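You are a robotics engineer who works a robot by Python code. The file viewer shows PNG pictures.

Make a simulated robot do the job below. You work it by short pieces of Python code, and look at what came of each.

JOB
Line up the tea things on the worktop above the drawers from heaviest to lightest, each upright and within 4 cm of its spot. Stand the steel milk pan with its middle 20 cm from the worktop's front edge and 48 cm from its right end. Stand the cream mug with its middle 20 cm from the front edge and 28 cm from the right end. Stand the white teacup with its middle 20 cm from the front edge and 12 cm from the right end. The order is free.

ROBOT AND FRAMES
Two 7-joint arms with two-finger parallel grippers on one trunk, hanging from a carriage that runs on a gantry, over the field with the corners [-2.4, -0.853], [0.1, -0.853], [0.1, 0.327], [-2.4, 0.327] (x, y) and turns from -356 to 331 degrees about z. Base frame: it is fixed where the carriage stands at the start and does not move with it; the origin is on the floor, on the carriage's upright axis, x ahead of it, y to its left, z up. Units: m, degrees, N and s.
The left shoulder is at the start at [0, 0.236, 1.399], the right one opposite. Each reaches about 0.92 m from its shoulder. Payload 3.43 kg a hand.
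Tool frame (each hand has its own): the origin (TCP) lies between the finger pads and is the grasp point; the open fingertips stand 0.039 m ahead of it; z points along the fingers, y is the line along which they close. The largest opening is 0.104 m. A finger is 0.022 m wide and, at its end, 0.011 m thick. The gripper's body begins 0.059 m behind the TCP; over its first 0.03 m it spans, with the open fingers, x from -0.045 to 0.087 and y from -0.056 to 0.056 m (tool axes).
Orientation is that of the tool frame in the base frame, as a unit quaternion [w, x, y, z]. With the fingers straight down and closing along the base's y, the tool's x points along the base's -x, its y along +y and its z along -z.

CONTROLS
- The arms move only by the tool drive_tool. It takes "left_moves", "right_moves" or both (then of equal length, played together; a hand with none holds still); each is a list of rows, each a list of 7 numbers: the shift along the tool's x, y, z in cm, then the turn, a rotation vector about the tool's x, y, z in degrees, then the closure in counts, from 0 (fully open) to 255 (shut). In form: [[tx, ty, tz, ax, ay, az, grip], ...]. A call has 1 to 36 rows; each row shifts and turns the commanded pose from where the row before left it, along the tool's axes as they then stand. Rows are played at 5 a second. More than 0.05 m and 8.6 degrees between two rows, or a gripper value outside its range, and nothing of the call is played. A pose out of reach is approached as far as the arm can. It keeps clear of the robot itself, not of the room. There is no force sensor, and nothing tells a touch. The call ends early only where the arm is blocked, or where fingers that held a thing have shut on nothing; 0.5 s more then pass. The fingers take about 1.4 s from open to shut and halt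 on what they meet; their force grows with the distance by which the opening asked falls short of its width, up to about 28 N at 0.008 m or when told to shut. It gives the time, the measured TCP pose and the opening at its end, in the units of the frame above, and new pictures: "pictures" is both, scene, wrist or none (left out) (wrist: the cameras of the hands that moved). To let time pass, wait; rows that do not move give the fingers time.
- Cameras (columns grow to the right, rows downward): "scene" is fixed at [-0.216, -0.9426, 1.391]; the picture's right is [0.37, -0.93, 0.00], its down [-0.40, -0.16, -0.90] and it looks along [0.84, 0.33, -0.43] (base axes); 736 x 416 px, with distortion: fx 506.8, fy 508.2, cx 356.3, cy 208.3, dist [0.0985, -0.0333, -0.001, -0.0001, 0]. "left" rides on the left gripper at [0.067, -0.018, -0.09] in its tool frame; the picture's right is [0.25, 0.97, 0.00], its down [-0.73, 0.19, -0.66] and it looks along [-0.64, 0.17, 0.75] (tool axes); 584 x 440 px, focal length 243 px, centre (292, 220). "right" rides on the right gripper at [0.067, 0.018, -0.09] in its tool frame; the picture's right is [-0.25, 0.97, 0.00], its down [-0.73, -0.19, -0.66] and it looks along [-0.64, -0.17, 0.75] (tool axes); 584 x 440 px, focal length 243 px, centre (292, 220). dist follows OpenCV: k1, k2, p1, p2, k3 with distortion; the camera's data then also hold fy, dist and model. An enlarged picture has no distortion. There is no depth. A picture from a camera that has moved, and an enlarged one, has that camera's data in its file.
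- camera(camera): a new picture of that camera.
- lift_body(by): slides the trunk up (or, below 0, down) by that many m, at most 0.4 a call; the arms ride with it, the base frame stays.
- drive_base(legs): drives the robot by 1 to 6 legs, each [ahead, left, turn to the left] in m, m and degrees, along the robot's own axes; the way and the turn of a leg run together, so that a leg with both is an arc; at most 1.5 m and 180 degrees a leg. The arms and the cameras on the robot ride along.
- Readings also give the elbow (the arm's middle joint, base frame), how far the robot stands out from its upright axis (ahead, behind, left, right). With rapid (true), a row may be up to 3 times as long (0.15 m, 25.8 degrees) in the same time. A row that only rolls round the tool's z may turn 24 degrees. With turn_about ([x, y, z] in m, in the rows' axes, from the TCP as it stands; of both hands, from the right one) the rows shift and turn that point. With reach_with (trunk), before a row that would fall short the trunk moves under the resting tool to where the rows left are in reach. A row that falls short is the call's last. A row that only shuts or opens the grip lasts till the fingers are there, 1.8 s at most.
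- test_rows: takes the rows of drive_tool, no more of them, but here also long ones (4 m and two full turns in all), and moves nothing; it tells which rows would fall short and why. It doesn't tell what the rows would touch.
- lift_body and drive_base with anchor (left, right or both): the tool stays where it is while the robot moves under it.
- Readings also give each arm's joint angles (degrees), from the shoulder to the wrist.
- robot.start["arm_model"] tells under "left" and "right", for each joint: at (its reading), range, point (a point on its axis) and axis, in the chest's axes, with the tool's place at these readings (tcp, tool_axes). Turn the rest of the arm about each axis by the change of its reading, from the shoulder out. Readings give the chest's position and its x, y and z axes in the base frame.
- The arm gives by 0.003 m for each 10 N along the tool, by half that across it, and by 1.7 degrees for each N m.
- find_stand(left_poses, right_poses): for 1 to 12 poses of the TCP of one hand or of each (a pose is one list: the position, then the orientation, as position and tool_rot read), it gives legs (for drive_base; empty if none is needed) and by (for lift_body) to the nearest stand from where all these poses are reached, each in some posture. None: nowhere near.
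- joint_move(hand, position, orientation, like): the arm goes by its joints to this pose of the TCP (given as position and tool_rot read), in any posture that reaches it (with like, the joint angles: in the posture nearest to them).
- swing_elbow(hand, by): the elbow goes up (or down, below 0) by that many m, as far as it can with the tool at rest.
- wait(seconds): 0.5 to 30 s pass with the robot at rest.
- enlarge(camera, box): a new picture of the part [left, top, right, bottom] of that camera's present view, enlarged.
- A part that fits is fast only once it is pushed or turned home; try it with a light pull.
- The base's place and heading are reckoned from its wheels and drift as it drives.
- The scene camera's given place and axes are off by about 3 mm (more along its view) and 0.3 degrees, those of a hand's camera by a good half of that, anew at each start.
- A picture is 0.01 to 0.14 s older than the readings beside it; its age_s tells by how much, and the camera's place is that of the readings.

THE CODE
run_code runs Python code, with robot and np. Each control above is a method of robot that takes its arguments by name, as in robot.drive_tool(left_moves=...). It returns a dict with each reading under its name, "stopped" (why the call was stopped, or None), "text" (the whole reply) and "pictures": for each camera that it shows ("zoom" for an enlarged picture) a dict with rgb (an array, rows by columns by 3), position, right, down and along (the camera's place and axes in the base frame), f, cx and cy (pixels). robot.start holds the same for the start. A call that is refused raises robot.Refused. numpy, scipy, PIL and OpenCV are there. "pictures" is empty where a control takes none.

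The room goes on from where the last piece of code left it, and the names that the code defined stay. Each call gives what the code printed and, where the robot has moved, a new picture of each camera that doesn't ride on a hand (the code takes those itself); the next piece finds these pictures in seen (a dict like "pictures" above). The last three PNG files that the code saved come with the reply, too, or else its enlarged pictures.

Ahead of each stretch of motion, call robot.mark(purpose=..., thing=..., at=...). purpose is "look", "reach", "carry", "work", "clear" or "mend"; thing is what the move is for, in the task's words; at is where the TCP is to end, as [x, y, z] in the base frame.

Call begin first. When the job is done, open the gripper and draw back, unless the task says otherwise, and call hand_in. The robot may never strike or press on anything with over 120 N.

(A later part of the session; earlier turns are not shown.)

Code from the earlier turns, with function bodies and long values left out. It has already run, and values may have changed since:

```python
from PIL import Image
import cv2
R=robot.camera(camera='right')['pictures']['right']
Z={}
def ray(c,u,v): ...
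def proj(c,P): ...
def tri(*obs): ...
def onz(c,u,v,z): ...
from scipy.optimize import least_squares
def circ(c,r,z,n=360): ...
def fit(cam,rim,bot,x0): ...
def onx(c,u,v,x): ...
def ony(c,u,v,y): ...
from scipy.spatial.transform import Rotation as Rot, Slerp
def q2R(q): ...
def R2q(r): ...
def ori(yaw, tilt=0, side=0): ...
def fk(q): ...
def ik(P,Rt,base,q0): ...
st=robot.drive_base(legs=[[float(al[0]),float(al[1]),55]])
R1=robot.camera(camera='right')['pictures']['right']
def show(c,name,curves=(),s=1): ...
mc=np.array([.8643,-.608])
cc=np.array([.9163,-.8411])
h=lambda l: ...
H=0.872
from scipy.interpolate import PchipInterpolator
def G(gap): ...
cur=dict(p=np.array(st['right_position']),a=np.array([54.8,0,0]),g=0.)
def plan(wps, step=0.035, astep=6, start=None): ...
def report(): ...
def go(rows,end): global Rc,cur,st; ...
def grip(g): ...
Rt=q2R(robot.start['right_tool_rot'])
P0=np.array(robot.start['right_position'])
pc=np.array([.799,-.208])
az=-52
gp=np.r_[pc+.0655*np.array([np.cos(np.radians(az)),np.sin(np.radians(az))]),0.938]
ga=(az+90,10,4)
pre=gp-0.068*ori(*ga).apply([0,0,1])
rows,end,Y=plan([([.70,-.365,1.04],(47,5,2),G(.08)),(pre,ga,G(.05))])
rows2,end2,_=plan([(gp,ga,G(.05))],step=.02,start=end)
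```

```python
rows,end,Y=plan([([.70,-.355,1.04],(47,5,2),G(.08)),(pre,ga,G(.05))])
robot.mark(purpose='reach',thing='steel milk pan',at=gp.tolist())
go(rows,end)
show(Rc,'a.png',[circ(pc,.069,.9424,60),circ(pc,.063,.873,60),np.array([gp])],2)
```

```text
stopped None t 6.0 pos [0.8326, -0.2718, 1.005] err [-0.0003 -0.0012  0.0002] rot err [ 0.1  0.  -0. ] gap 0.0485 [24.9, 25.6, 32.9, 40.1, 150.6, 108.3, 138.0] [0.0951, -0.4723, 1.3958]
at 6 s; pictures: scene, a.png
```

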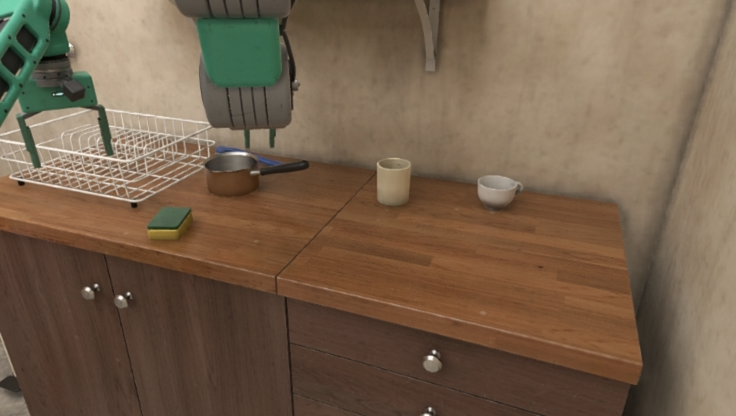

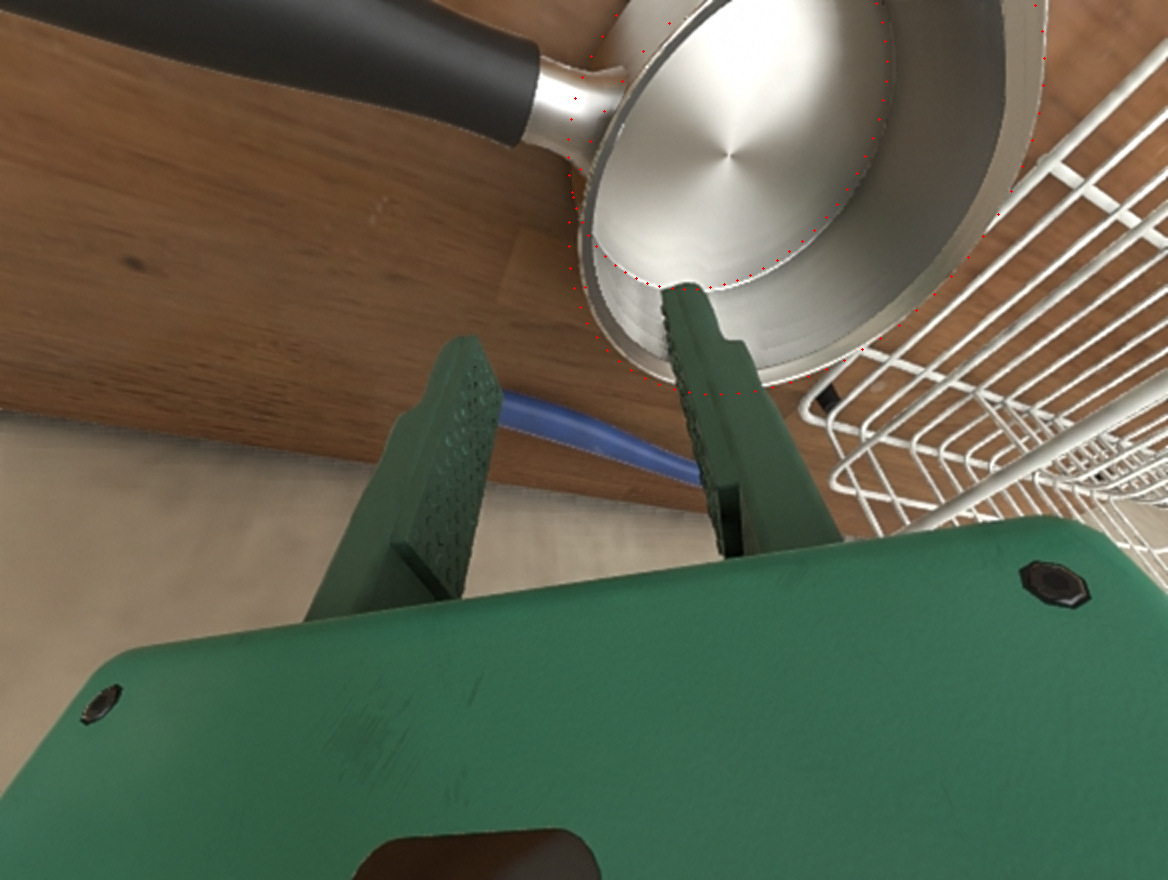

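```python
R2=Rc
print('centre',tri((R2,729/2,155/2),(Z['Rpan'],788/2,403/2)))
obs=[(R2,p) for p in h([(578,240),(592,165),(640,70),(700,5),(595,320),(640,370),(790,382),(900,320),(1000,205),(1040,90)])]+[(Z['Rpan'],p) for p in h([(556,575),(580,505),(680,422),(760,399),(600,663),(690,708),(770,720),(1000,660),(1050,595),(1064,540)])]
s=least_squares(lambda p:[np.linalg.norm(onz(c,u,v,p[3])[:2]-p[:2])-p[2] for c,(u,v) in obs],[.8,-.2,.07,.94]);print(s.x,s.fun.round(4))
print('rack corner',tri((Z['pan'],148,68),(R2,832/2,480/2)))
```

```text
centre (array([ 0.7982, -0.2084,  0.8785]), [0.0009, 0.0009])
[ 0.80016468 -0.20593341  0.06889827  0.94025364] [-0.0015 -0.0011 -0.0002  0.     -0.0018 -0.0014  0.0001 -0.0011 -0.0001
  0.0007  0.0006 -0.0001  0.0017  0.0016  0.0017  0.0014  0.0008  0.0009
 -0.0014 -0.0008]
rack corner (array([ 0.9093, -0.0701,  0.9362]), [0.0021, 0.0021])
at 6 s; pictures: none, as the robot has not moved
```

```python
pc=np.array([.7985,-.207])
gp=np.r_[pc+.065*np.array([np.cos(np.radians(az)),np.sin(np.radians(az))]),0.937]
rows,end,Y=plan([(gp,ga,G(.034))],step=.02)
rows+=[grip(255)];end['g']=255
robot.mark(purpose='reach',thing='steel milk pan',at=gp.tolist())
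go(rows,end)
show(Rc,'a.png',[circ(pc,.068,.941,60),circ(pc,.063,.873,60),np.array([gp])],2)
R3=Rc
z=robot.enlarge(camera='scene',box=[195,130,320,210])['pictures']['zoom'];show(z,'b.png')
```

```text
stopped None t 8.7 pos [0.8375, -0.2603, 0.9368] err [-0.001  -0.0021 -0.0002] rot err [ 0.4  0.  -0.4] gap 0.0077 [24.2, 32.3, 22.9, 32.5, 157.6, 93.5, 144.4] [0.0951, -0.4717, 1.3984]
at 9 s; pictures: scene, a.png, b.png
```

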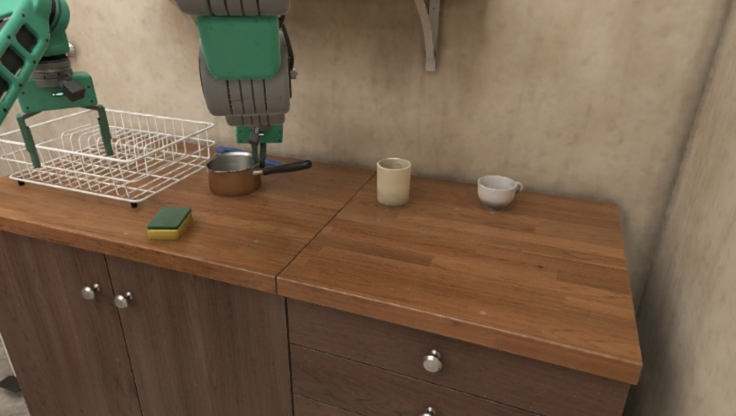

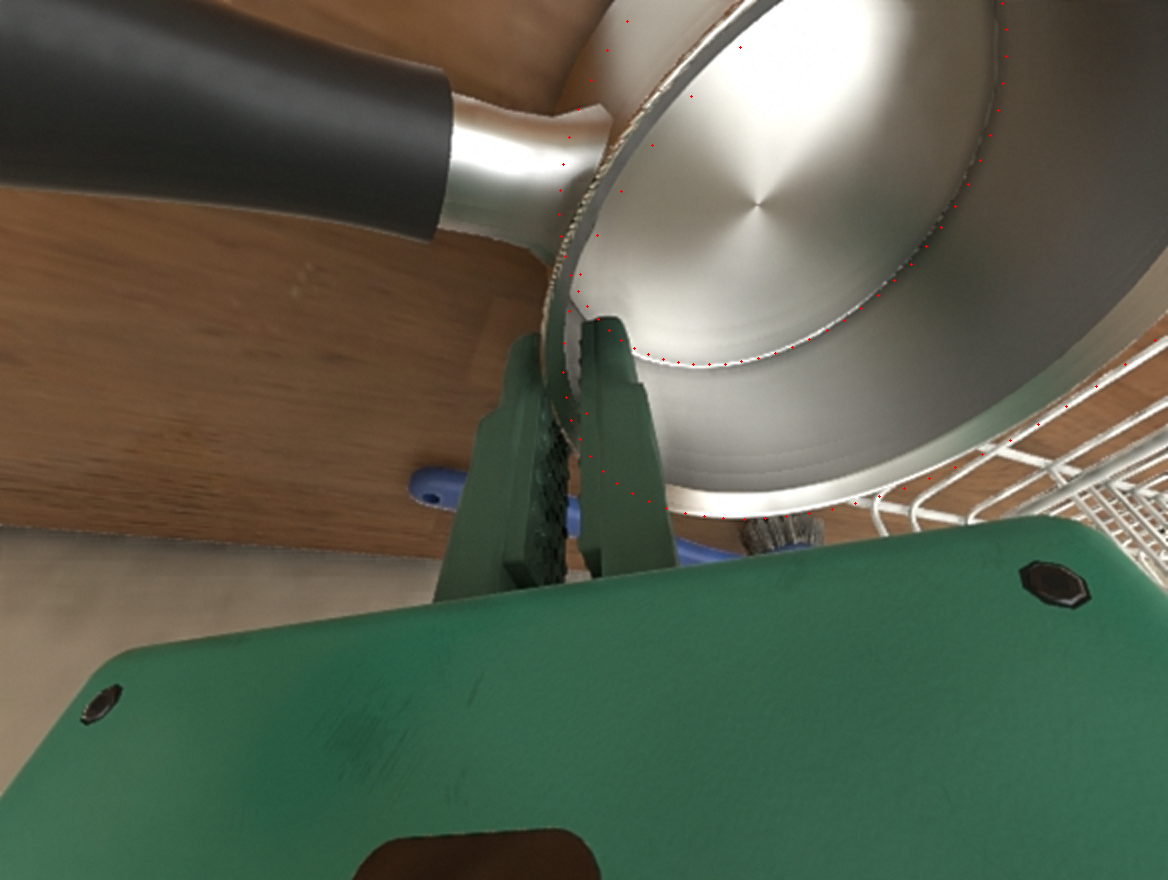

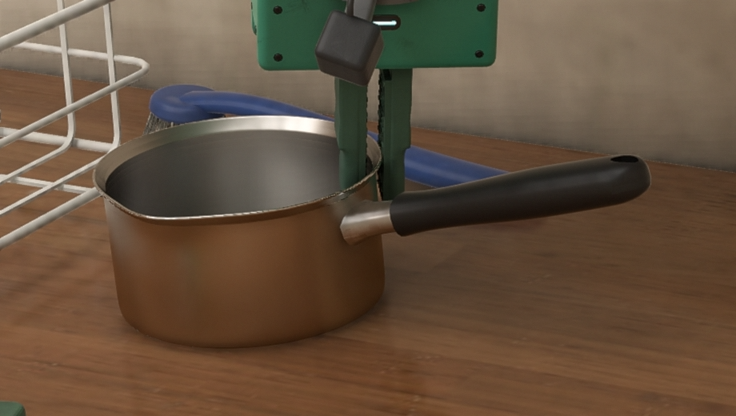

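```python
pcn=onz(R3,758/2,204/2,0.8785);print(pcn)
dy=-44
T=dict(pan=np.array([.670,-.633]),mug=np.array([.670,-.833]),cup=np.array([.670,-.993]))
off=Rot.from_euler('z',dy,degrees=True).apply(gp-pcn)[:2]
pp=np.r_[T['pan']+off,gp[2]];pa=(ga[0]+dy,10,4);print(pp)
rows,end,Y=plan([(gp+[-.004,-.008,.035],ga,255),((gp+pp)/2+[0,0,.05],(ga[0]+dy/2,10,4),255),(pp+[.003,.012,.04],(pa[0]+1,10,4),255),(pp+[0,0,.02],pa,255)],step=.028)
print(len(rows),robot.test_rows(right_moves=rows)['text'])
robot.mark(purpose='carry',thing='steel milk pan',at=pp.tolist())
go(rows,end)
show(Rc,'a.png',[],2);R4=Rc
z=robot.enlarge(camera='scene',box=[290,160,490,290])['pictures']['zoom'];show(z,'b.png',[circ([.662,-.628],.063,.873,60)],2)
```

```text
[ 0.79826286 -0.21337711  0.8785    ]
[ 0.66780614 -0.69322135  0.937     ]
21 every row is in reach
stopped None t 13.4 pos [0.6667, -0.6945, 0.9556] err [-0.0011 -0.0013 -0.0014] rot err [-0.3 -0.1  0.1] gap 0.0068 [70.6, -36.3, 49.3, 89.8, 147.6, 114.5, 133.4] [0.0949, -0.4721, 1.3984]
at 13 s; pictures: scene, a.png, b.png
```

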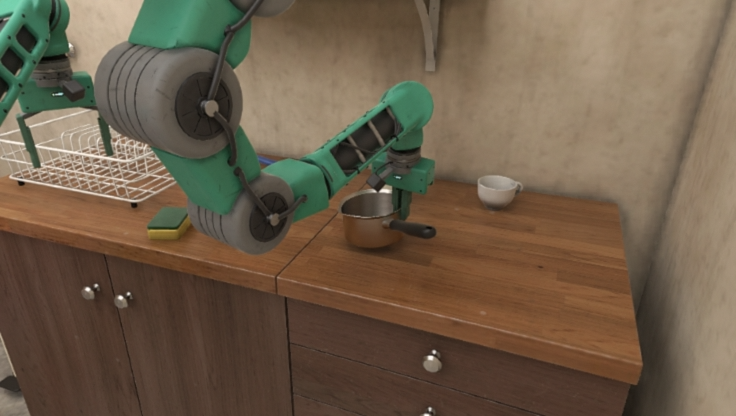

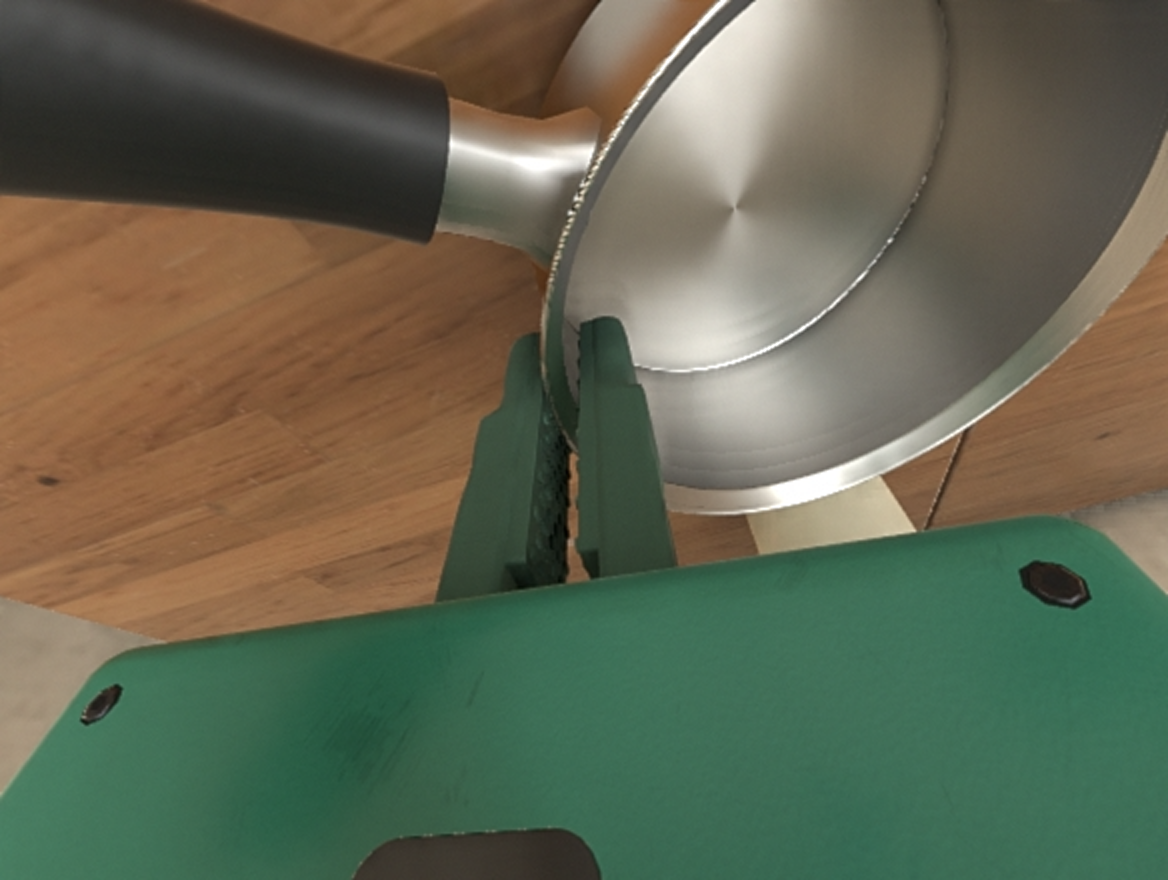

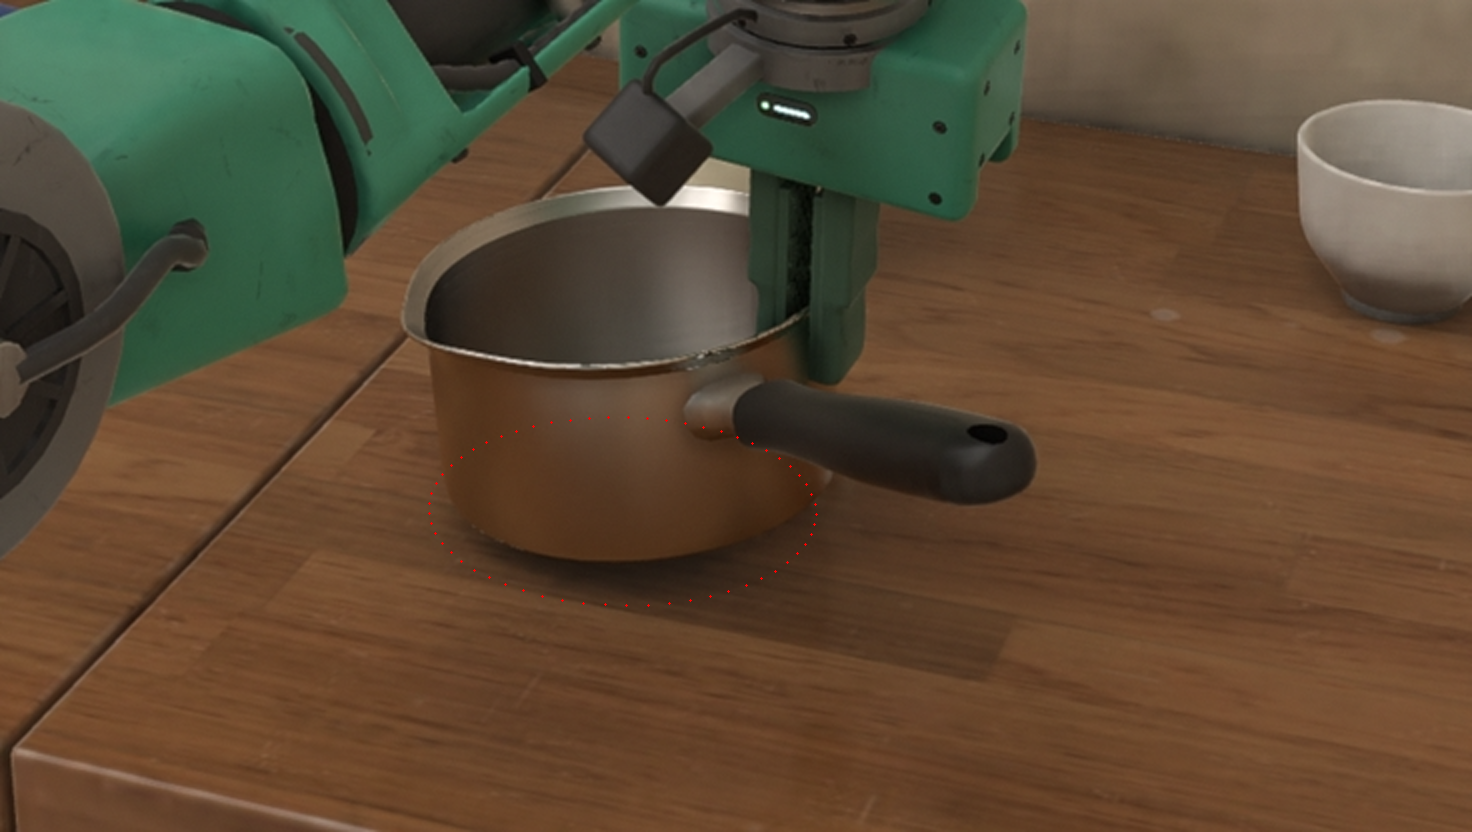

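```python
pp=pp+[0,.003,0]
rows,end,Y=plan([(pp,pa,255)],step=.008)
robot.mark(purpose='carry',thing='steel milk pan',at=pp.tolist())
go(rows,end)
show(Rc,'a.png',[],1)
robot.mark(purpose='clear',thing='steel milk pan',at=(pp+[0,0,.065]).tolist())
go([grip(G(.04))],dict(cur,g=G(.04)))
show(Rc,'c.png',[],1)
z=robot.enlarge(camera='scene',box=[290,160,490,290])['pictures']['zoom'];show(z,'b.png',[circ([.662,-.628],.063,.873,60)],2)
```

```text
stopped None t 14.7 pos [0.6658, -0.691, 0.9381] err [-0.002  -0.0008  0.0011] rot err [ 0.5 -0.1  0.1] gap 0.0075 [70.5, -35.3, 47.3, 88.6, 149.7, 111.7, 134.8] [0.0952, -0.4723, 1.3985]
stopped None t 15.9 pos [0.6661, -0.6901, 0.9382] err [-0.0017  0.0001  0.0012] rot err [ 0.1 -0.1  0.1] gap 0.0396 [70.3, -35.4, 47.1, 88.8, 149.6, 111.0, 135.3] [0.0951, -0.4722, 1.3984]
at 16 s; pictures: scene, a.png, c.png, b.png
```

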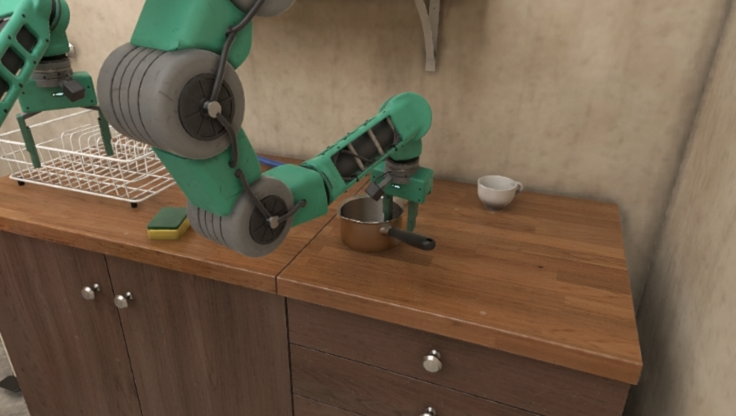

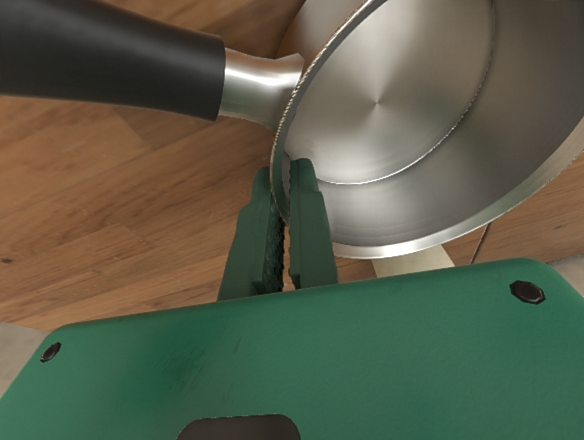

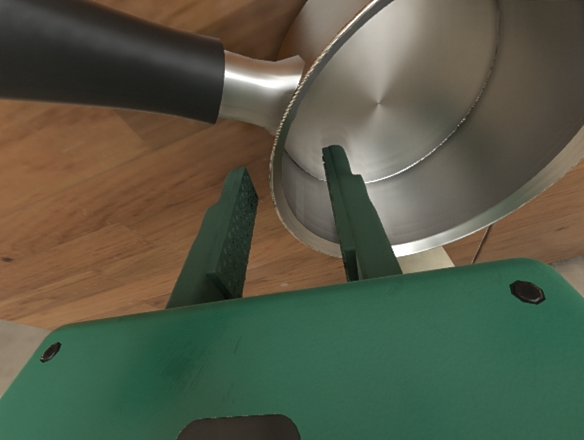

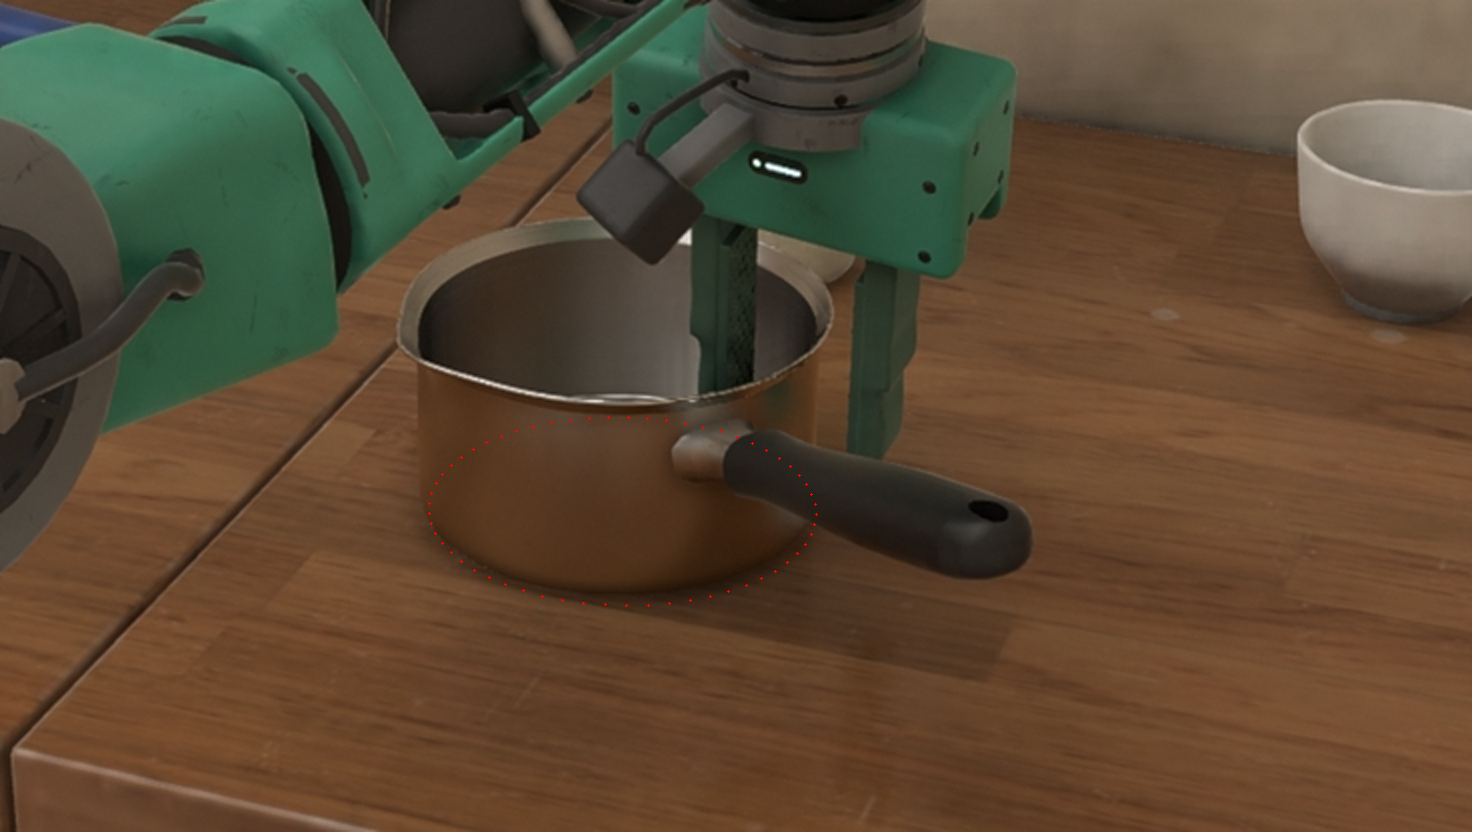

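```python
mc=np.array([.874,-.617]);ma=(4,15,0)
mg=np.r_[mc-[.002,0],.945]
mpre=np.r_[mc-.062*np.array([np.cos(np.radians(4)),np.sin(np.radians(4))]),1.002]
rows,end,Y=plan([(pp+[0,-.002,.05],(-6,10,3),G(.05)),([.71,-.668,1.018],(-3,12,2),G(.104)),(mpre,ma,0)],step=.028)
print(Y.round(3))
rows2,_,_=plan([(mg,ma,0)],step=.02,start=end)
t=robot.test_rows(right_moves=rows+rows2)['text'];print(t)
if t.startswith('every'):
    robot.mark(purpose='reach',thing='cream mug',at=mg.tolist())
    go(rows,end);R5=Rc
    show(Rc,'a.png',[circ(mc,.0405,.9642,60),circ(mc,.038,.873,60),np.array([mg]),circ(cc+[.009,-.008],.044,.934,60)],2)
```

```text
[[  0.668  -0.69    0.937  -6.     10.      4.    156.923]
 [  0.668  -0.691   0.948  -6.     10.      3.806 155.836]
 [  0.668  -0.692   0.968  -6.     10.      3.431 148.177]
 [  0.668  -0.692   0.991  -5.954  10.033   2.904 125.858]
 [  0.687  -0.681   1.01   -4.637  10.964   2.423  47.501]
 [  0.712  -0.667   1.018  -2.84   12.087   1.95    0.   ]
 [  0.735  -0.655   1.018  -1.251  12.905   1.466   0.   ]
 [  0.759  -0.644   1.016   0.415  13.672   0.98    0.   ]
 [  0.785  -0.633   1.011   2.163  14.375   0.491   0.   ]
 [  0.803  -0.625   1.006   3.377  14.801   0.164   0.   ]
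 [  0.812  -0.621   1.002   4.     15.      0.      0.   ]]
every row is in reach
stopped None t 18.5 pos [0.8123, -0.6219, 1.0038] err [ 0.0001 -0.0006  0.0018] rot err [ 0.2 -0.1 -0.2] gap 0.1042 [57.0, -9.9, 46.3, 71.2, 144.5, 113.2, 137.2] [0.0951, -0.4722, 1.3984]
at 18 s; pictures: scene, a.png
```

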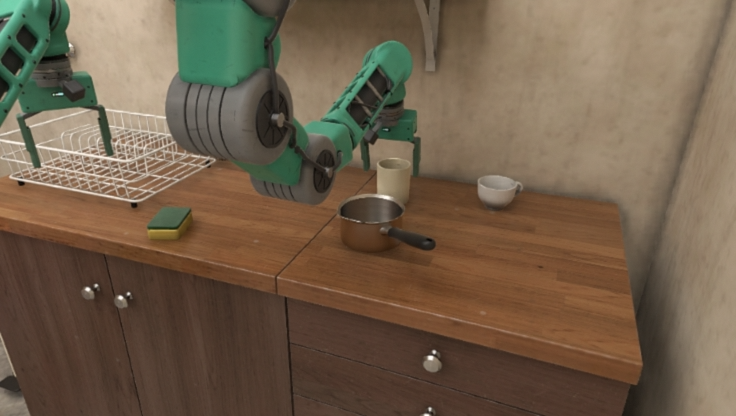

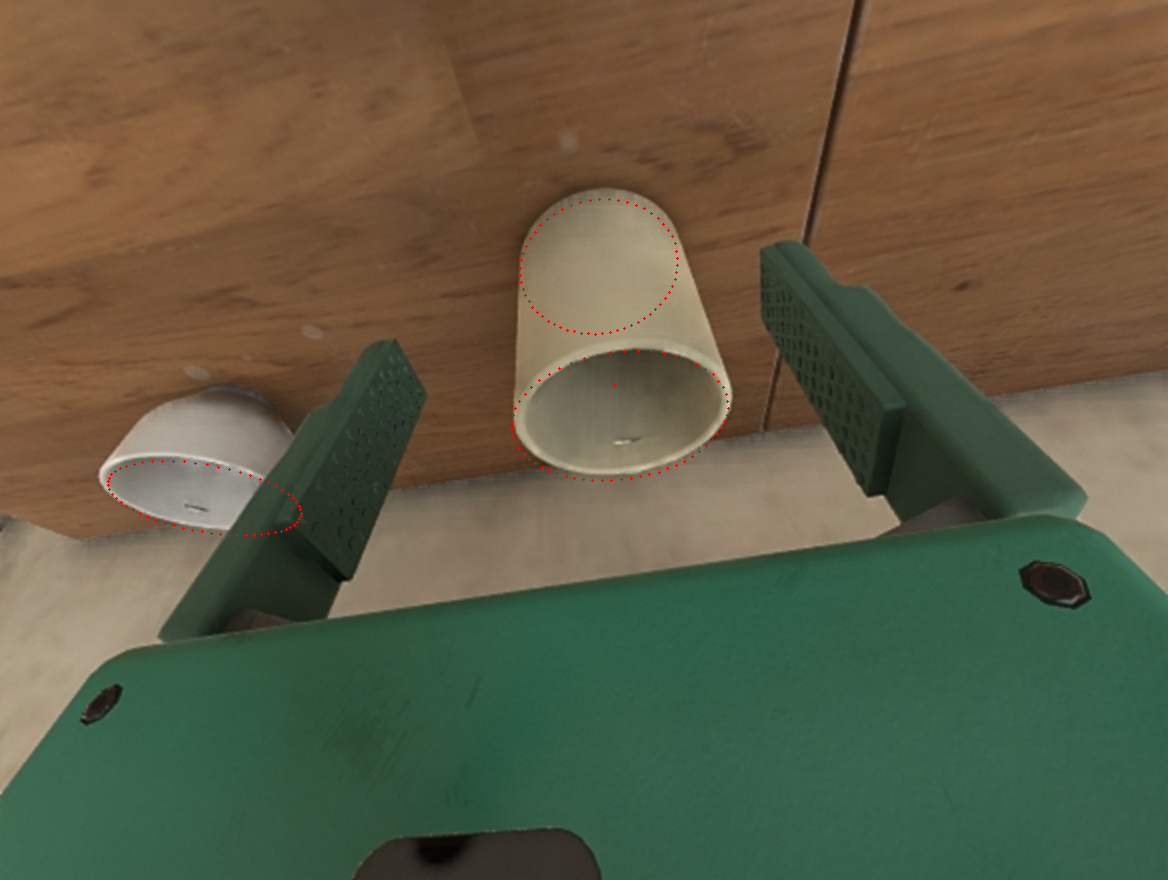

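```python
rim5=h([(514,420),(535,375),(590,347),(650,338),(705,353),(732,395),(710,438),(660,467),(600,476),(540,461)])
for H in (.873,.870):
    print(fit(R5,rim5,h([(525,238),(555,203),(605,188),(650,198),(675,228)]),[.87,-.617,.04,.09,.038]))
obs=[(R5,p) for p in rim5]+[(Z['Rmug'],p) for p in h([(70,309),(250,348),(420,450),(550,585),(597,700),(540,795),(430,815),(200,745),(0,610)])]
s=least_squares(lambda p:[np.linalg.norm(onz(c,u,v,p[3])[:2]-p[:2])-p[2] for c,(u,v) in obs],[.87,-.62,.04,.96]);print(s.x,s.fun.round(4))
print(tri((R5,568/2,141/2),(Z['Rmug'],745/2,42/2)))
H=.873
```

```text
(array([ 0.8693, -0.6155,  0.0406,  0.0915,  0.038 ]), array([-0.0008, -0.0002, -0.0003,  0.0007,  0.0006, -0.0003, -0.0009,
        0.    ,  0.0007,  0.0005,  0.    , -0.0001, -0.0003,  0.0005,
       -0.0001]))
(array([ 0.8715, -0.6156,  0.0412,  0.0929,  0.0386]), array([-0.0009, -0.0002, -0.0003,  0.0008,  0.0006, -0.0003, -0.0009,
        0.    ,  0.0007,  0.0005,  0.    , -0.0001, -0.0003,  0.0005,
       -0.0001]))
[ 0.87038871 -0.61607191  0.04033657  0.96517363] [-0.0008  0.0011  0.0016  0.0028  0.0024  0.0005 -0.0015 -0.0017 -0.0015
 -0.001  -0.002  -0.0013 -0.0019 -0.0019 -0.0008  0.0002  0.0014  0.0017
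  0.0027]
(array([ 0.8106, -0.6181,  0.8772]), [0.0012, 0.0012])
at 18 s; pictures: none, as the robot has not moved
```

```python
mc=np.array([.870,-.616]);mg=np.r_[mc+[-.002,.0005],.943]
rows,end,Y=plan([([.85,-.617,.972],ma,0),(mg,ma,0)],step=.022)
rows+=[grip(G(.066))];end['g']=G(.066)
robot.mark(purpose='reach',thing='cream mug',at=mg.tolist())
go(rows,end);R6=Rc
show(Rc,'a.png',[circ(mc,.0405,.9648,60),circ(mc,.038,.873,60)],2)
```

```text
stopped None t 21.8 pos [0.8676, -0.6162, 0.9434] err [-0.0004 -0.0007  0.0004] rot err [ 0.2 -0.1 -0.4] gap 0.0786 [56.1, 4.8, 35.3, 57.4, 151.0, 99.4, 144.5] [0.0949, -0.4721, 1.3984]
at 22 s; pictures: scene, a.png
```

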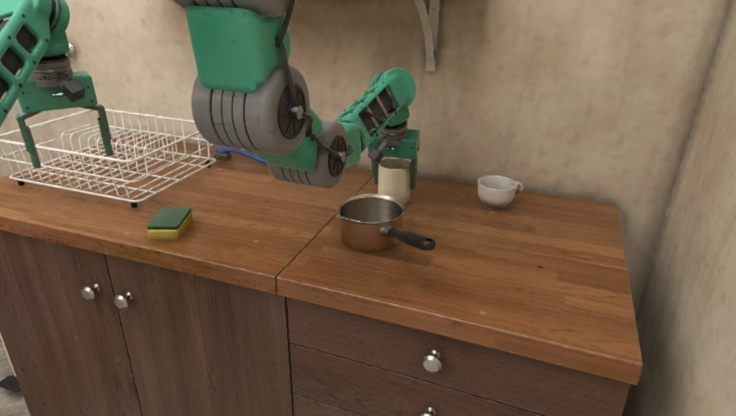

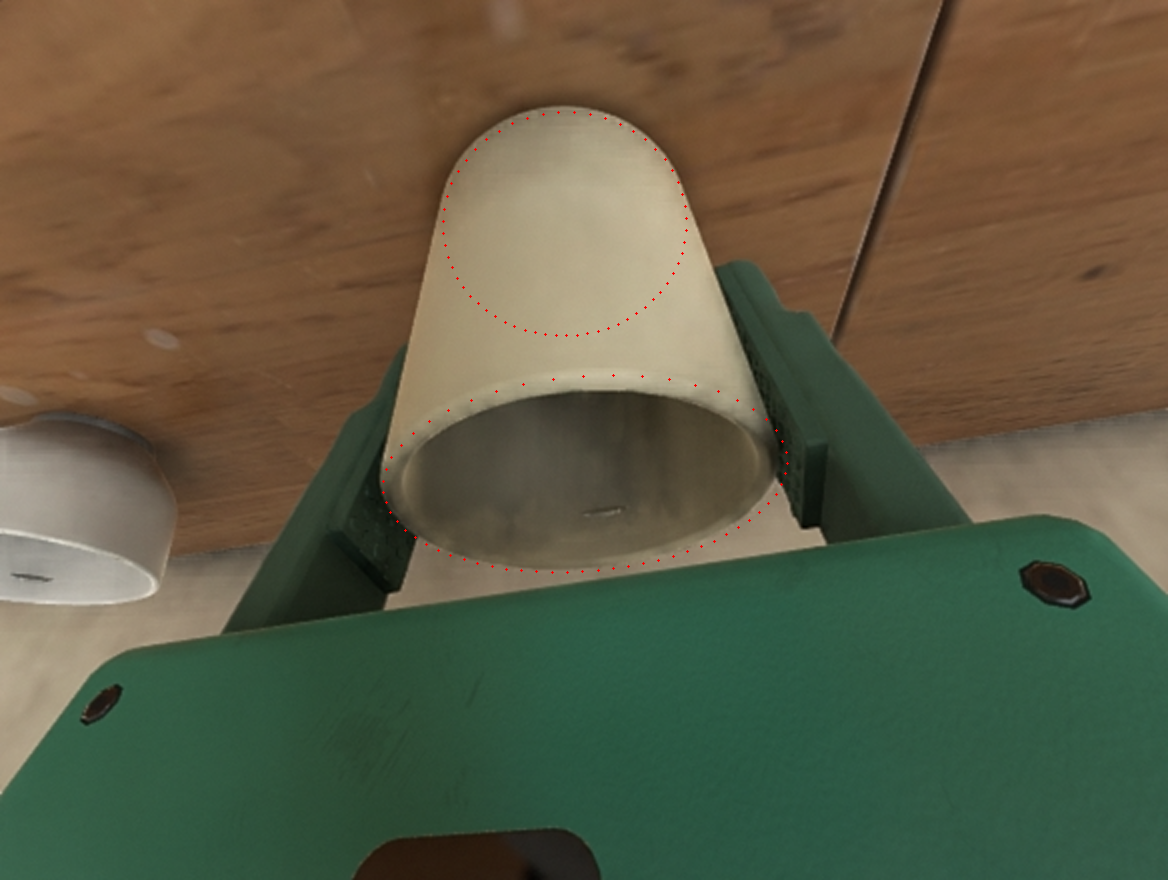

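```python
g=cur['g'];mp=np.r_[T['mug']+[-.002,.002],mg[2]]
rows,end,Y=plan([(mg+[-.003,-.012,.035],ma,g),([.80,-.752,mg[2]+.055],ma,g),(mp+[.014,.004,.042],ma,g),(mp+[0,0,.018],ma,g)],step=.028)
t=robot.test_rows(right_moves=rows)['text'];print(t)
if t.startswith('every'):
    robot.mark(purpose='carry',thing='cream mug',at=mp.tolist())
    go(rows,end)
    show(Rc,'a.png',[],2)
    z=robot.enlarge(camera='scene',box=[390,170,590,300])['pictures']['zoom'];show(z,'b.png',[circ([.662,-.828],.038,.873,60)],2)
```

```text
every row is in reach
stopped stopped in row 8 (right hand): the held thing left the tool; the commanded pose is now the measured one t 23.7 pos [0.7957, -0.7527, 0.9985] err [0.1277 0.0783 0.0375] rot err [ 0.3 -0.2 -0.1] gap 0.0661 [73.1, -8.1, 46.0, 68.2, 149.1, 112.5, 122.0] [0.0943, -0.4721, 1.4005]
time_s: 23.7
left_position: [0.4297, -0.1339, 1.0977]
left_tool_rot: [-0.001, -0.46, 0.888, -0.001]
left_finger_gap: 0.1039
left_joint angles: [-33.9, 26.8, 18.6, 72.1, 107.5, 162.1, 141.3]
left_elbow: [0.1024, -0.2597, 1.1706]
right_position: [0.7957, -0.7527, 0.9985]
right_tool_rot: [0.132, -0.033, 0.991, 0.007]
right_finger_gap: 0.0661
right_joint angles: [73.1, -8.1, 46.0, 68.2, 149.1, 112.5, 122.0]
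right_elbow: [0.3905, -0.64, 1.1364]
right joints allow a turn about the tool's z of: [50.0, -300.0]
trunk travel left (down, up): [-0.415, 0.225]
robot x, y, heading: [0.0927, -0.4698, 54.8]
stands out: [0.532, 0.099, 0.334, 0.778]
chest position: [0.0943, -0.4721, 1.4005]
chest axes: [[0.5767, 0.817, -0.0005], [-0.817, 0.5767, 0.0002], [0.0005, 0.0003, 1.0]]
stopped in row 8 (right hand): the held thing left the tool; the commanded pose is now the measured one
at 24 s; pictures: scene, a.png, b.png
```

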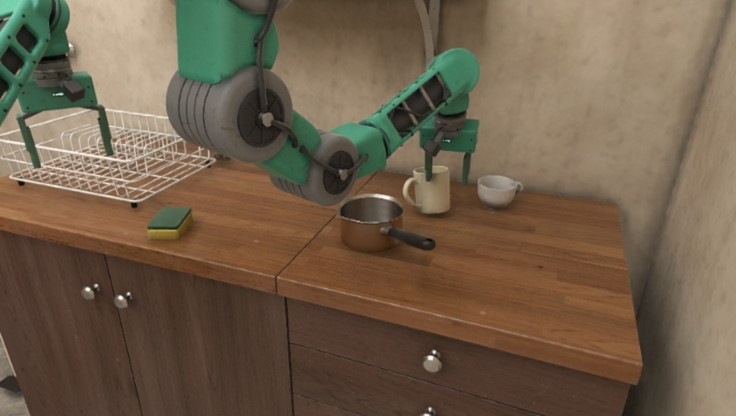

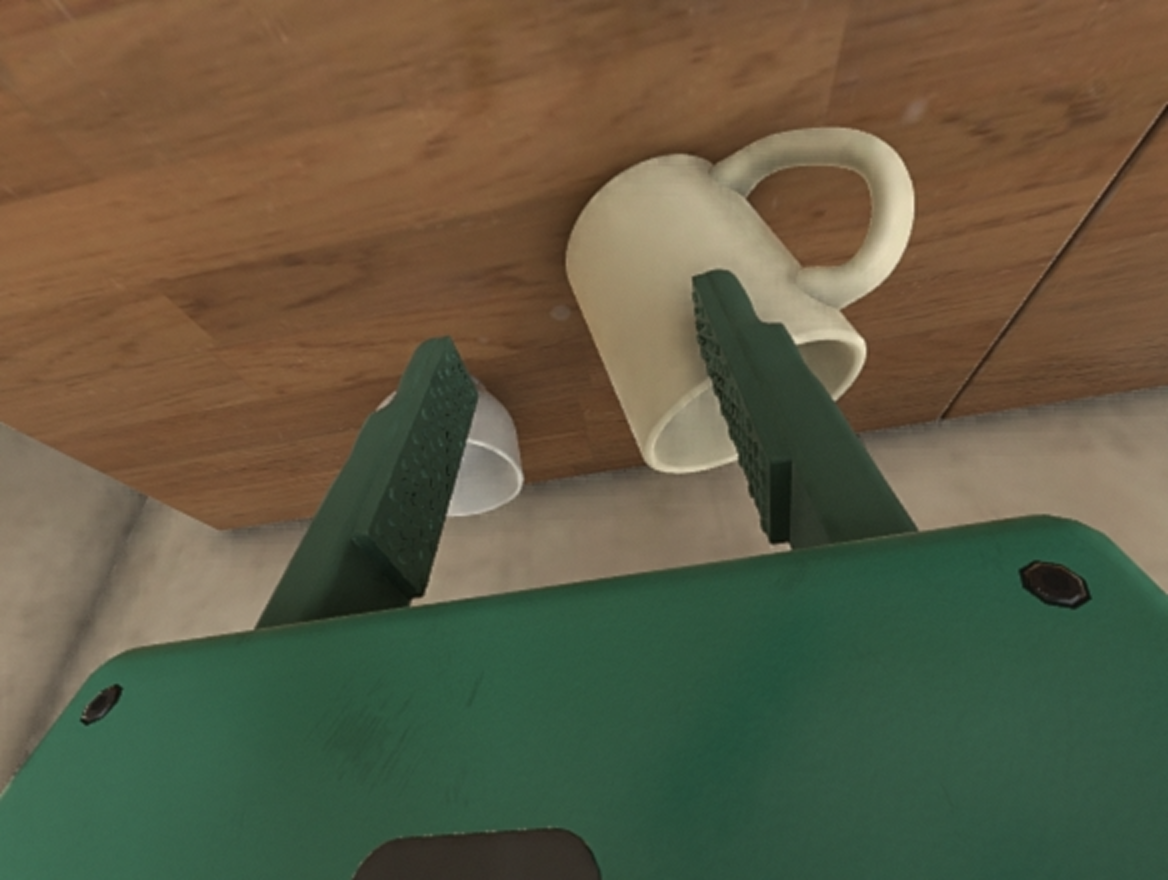

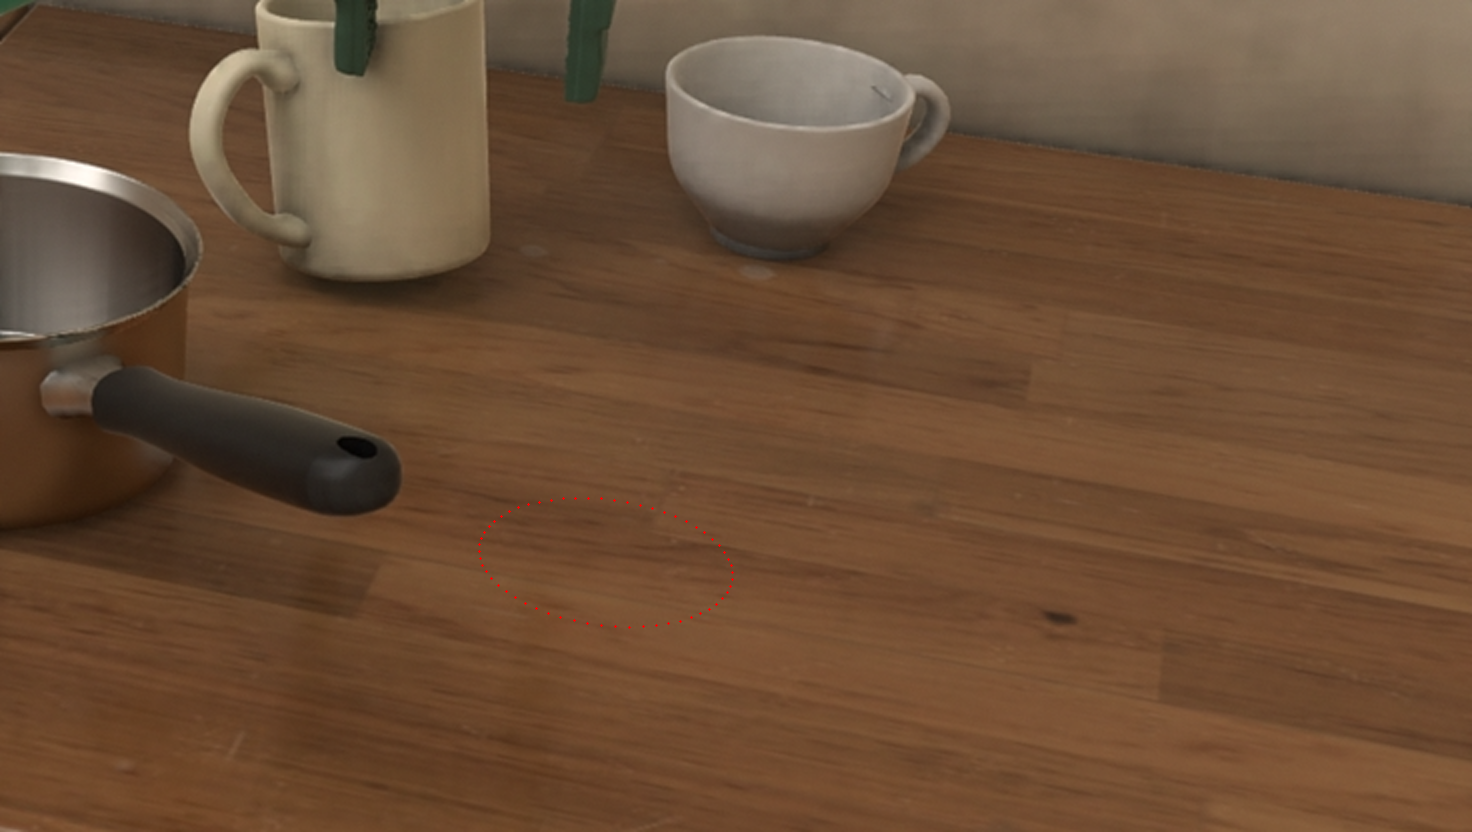

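```python
import time
time.sleep(2)
R7=robot.camera(camera='right')['pictures']['right'];show(R7,'a.png',[],2)
r=robot.enlarge(camera='scene',box=[380,140,530,230]);Z['m2']=r['pictures']['zoom'];show(Z['m2'],'b.png',[],2)
print(r['text'])
# look again at the grasp picture
im=cv2.resize(R6['rgb'][110:320,150:440],None,fx=4,fy=4,interpolation=cv2.INTER_CUBIC);Image.fromarray(np.clip(im*1.5,0,255).astype(np.uint8)).save('c.png')
```

```text
4.64 times; it has an f, cx and cy of its own
at 24 s; pictures: a.png, b.png, c.png
```

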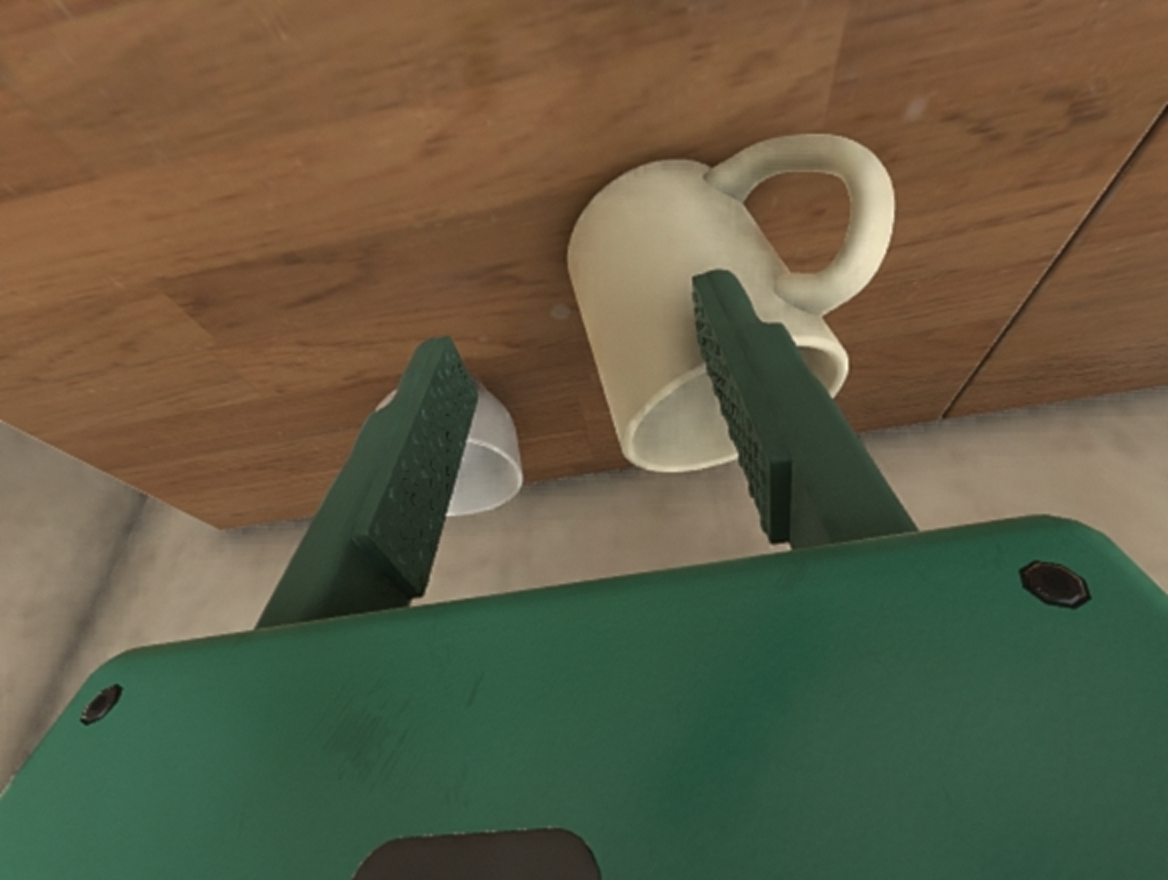

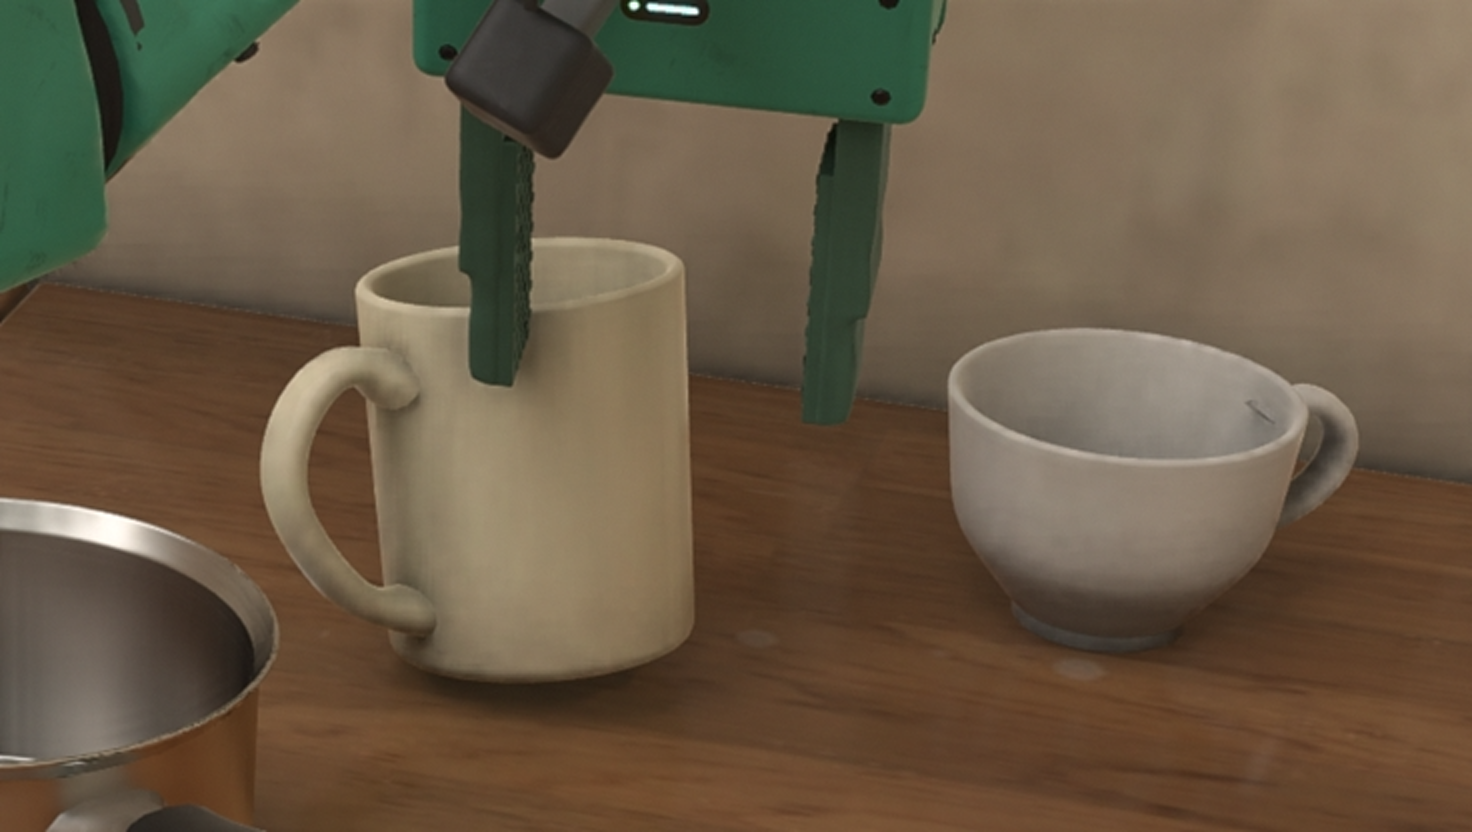

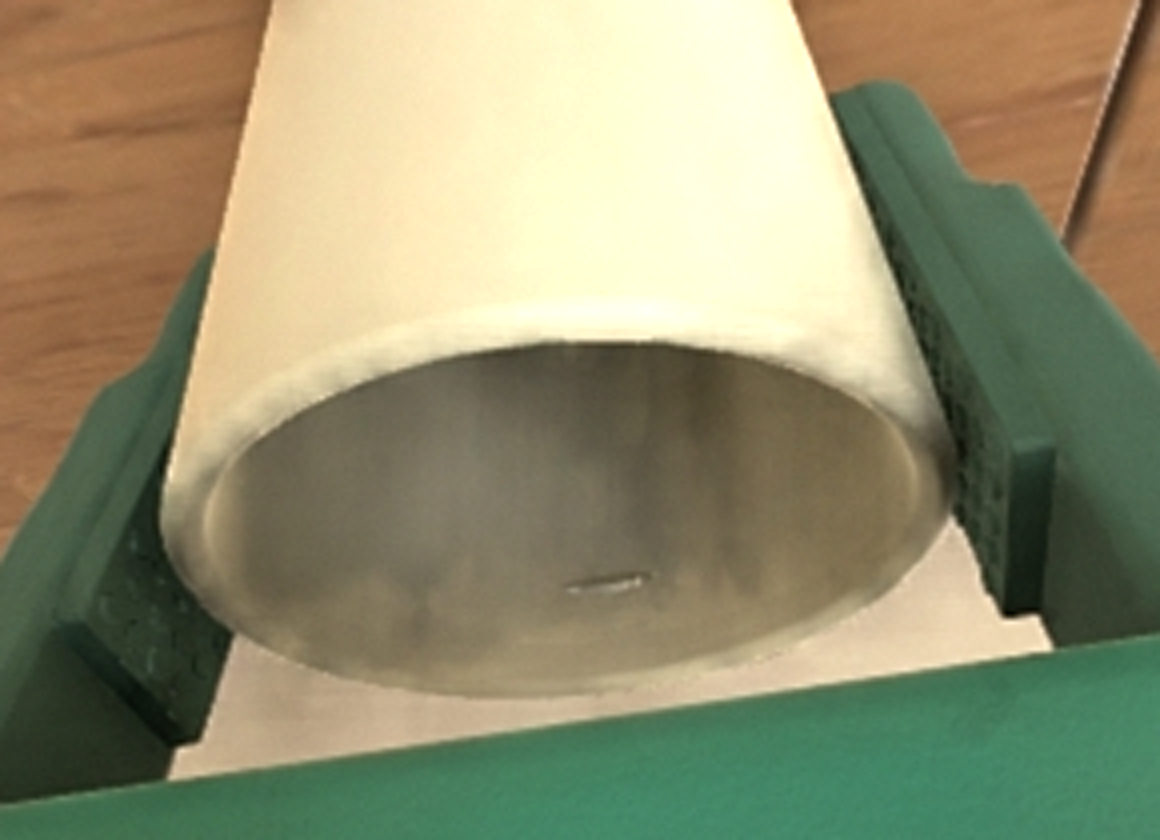

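```python
robot.mark(purpose='mend',thing='cream mug',at=list(st['right_position']))
st=robot.wait(seconds=1.5);print(st['time_s'],st['right_position'],st['right_finger_gap'])
R7=robot.camera(camera='right')['pictures']['right'];show(R7,'a.png',[],2)
r=robot.enlarge(camera='scene',box=[380,140,530,230]);Z['m2']=r['pictures']['zoom'];show(Z['m2'],'b.png',[],2)
```

```text
25.6 [0.798, -0.7534, 0.9993] 0.0661
at 26 s; pictures: scene, a.png, b.png
```

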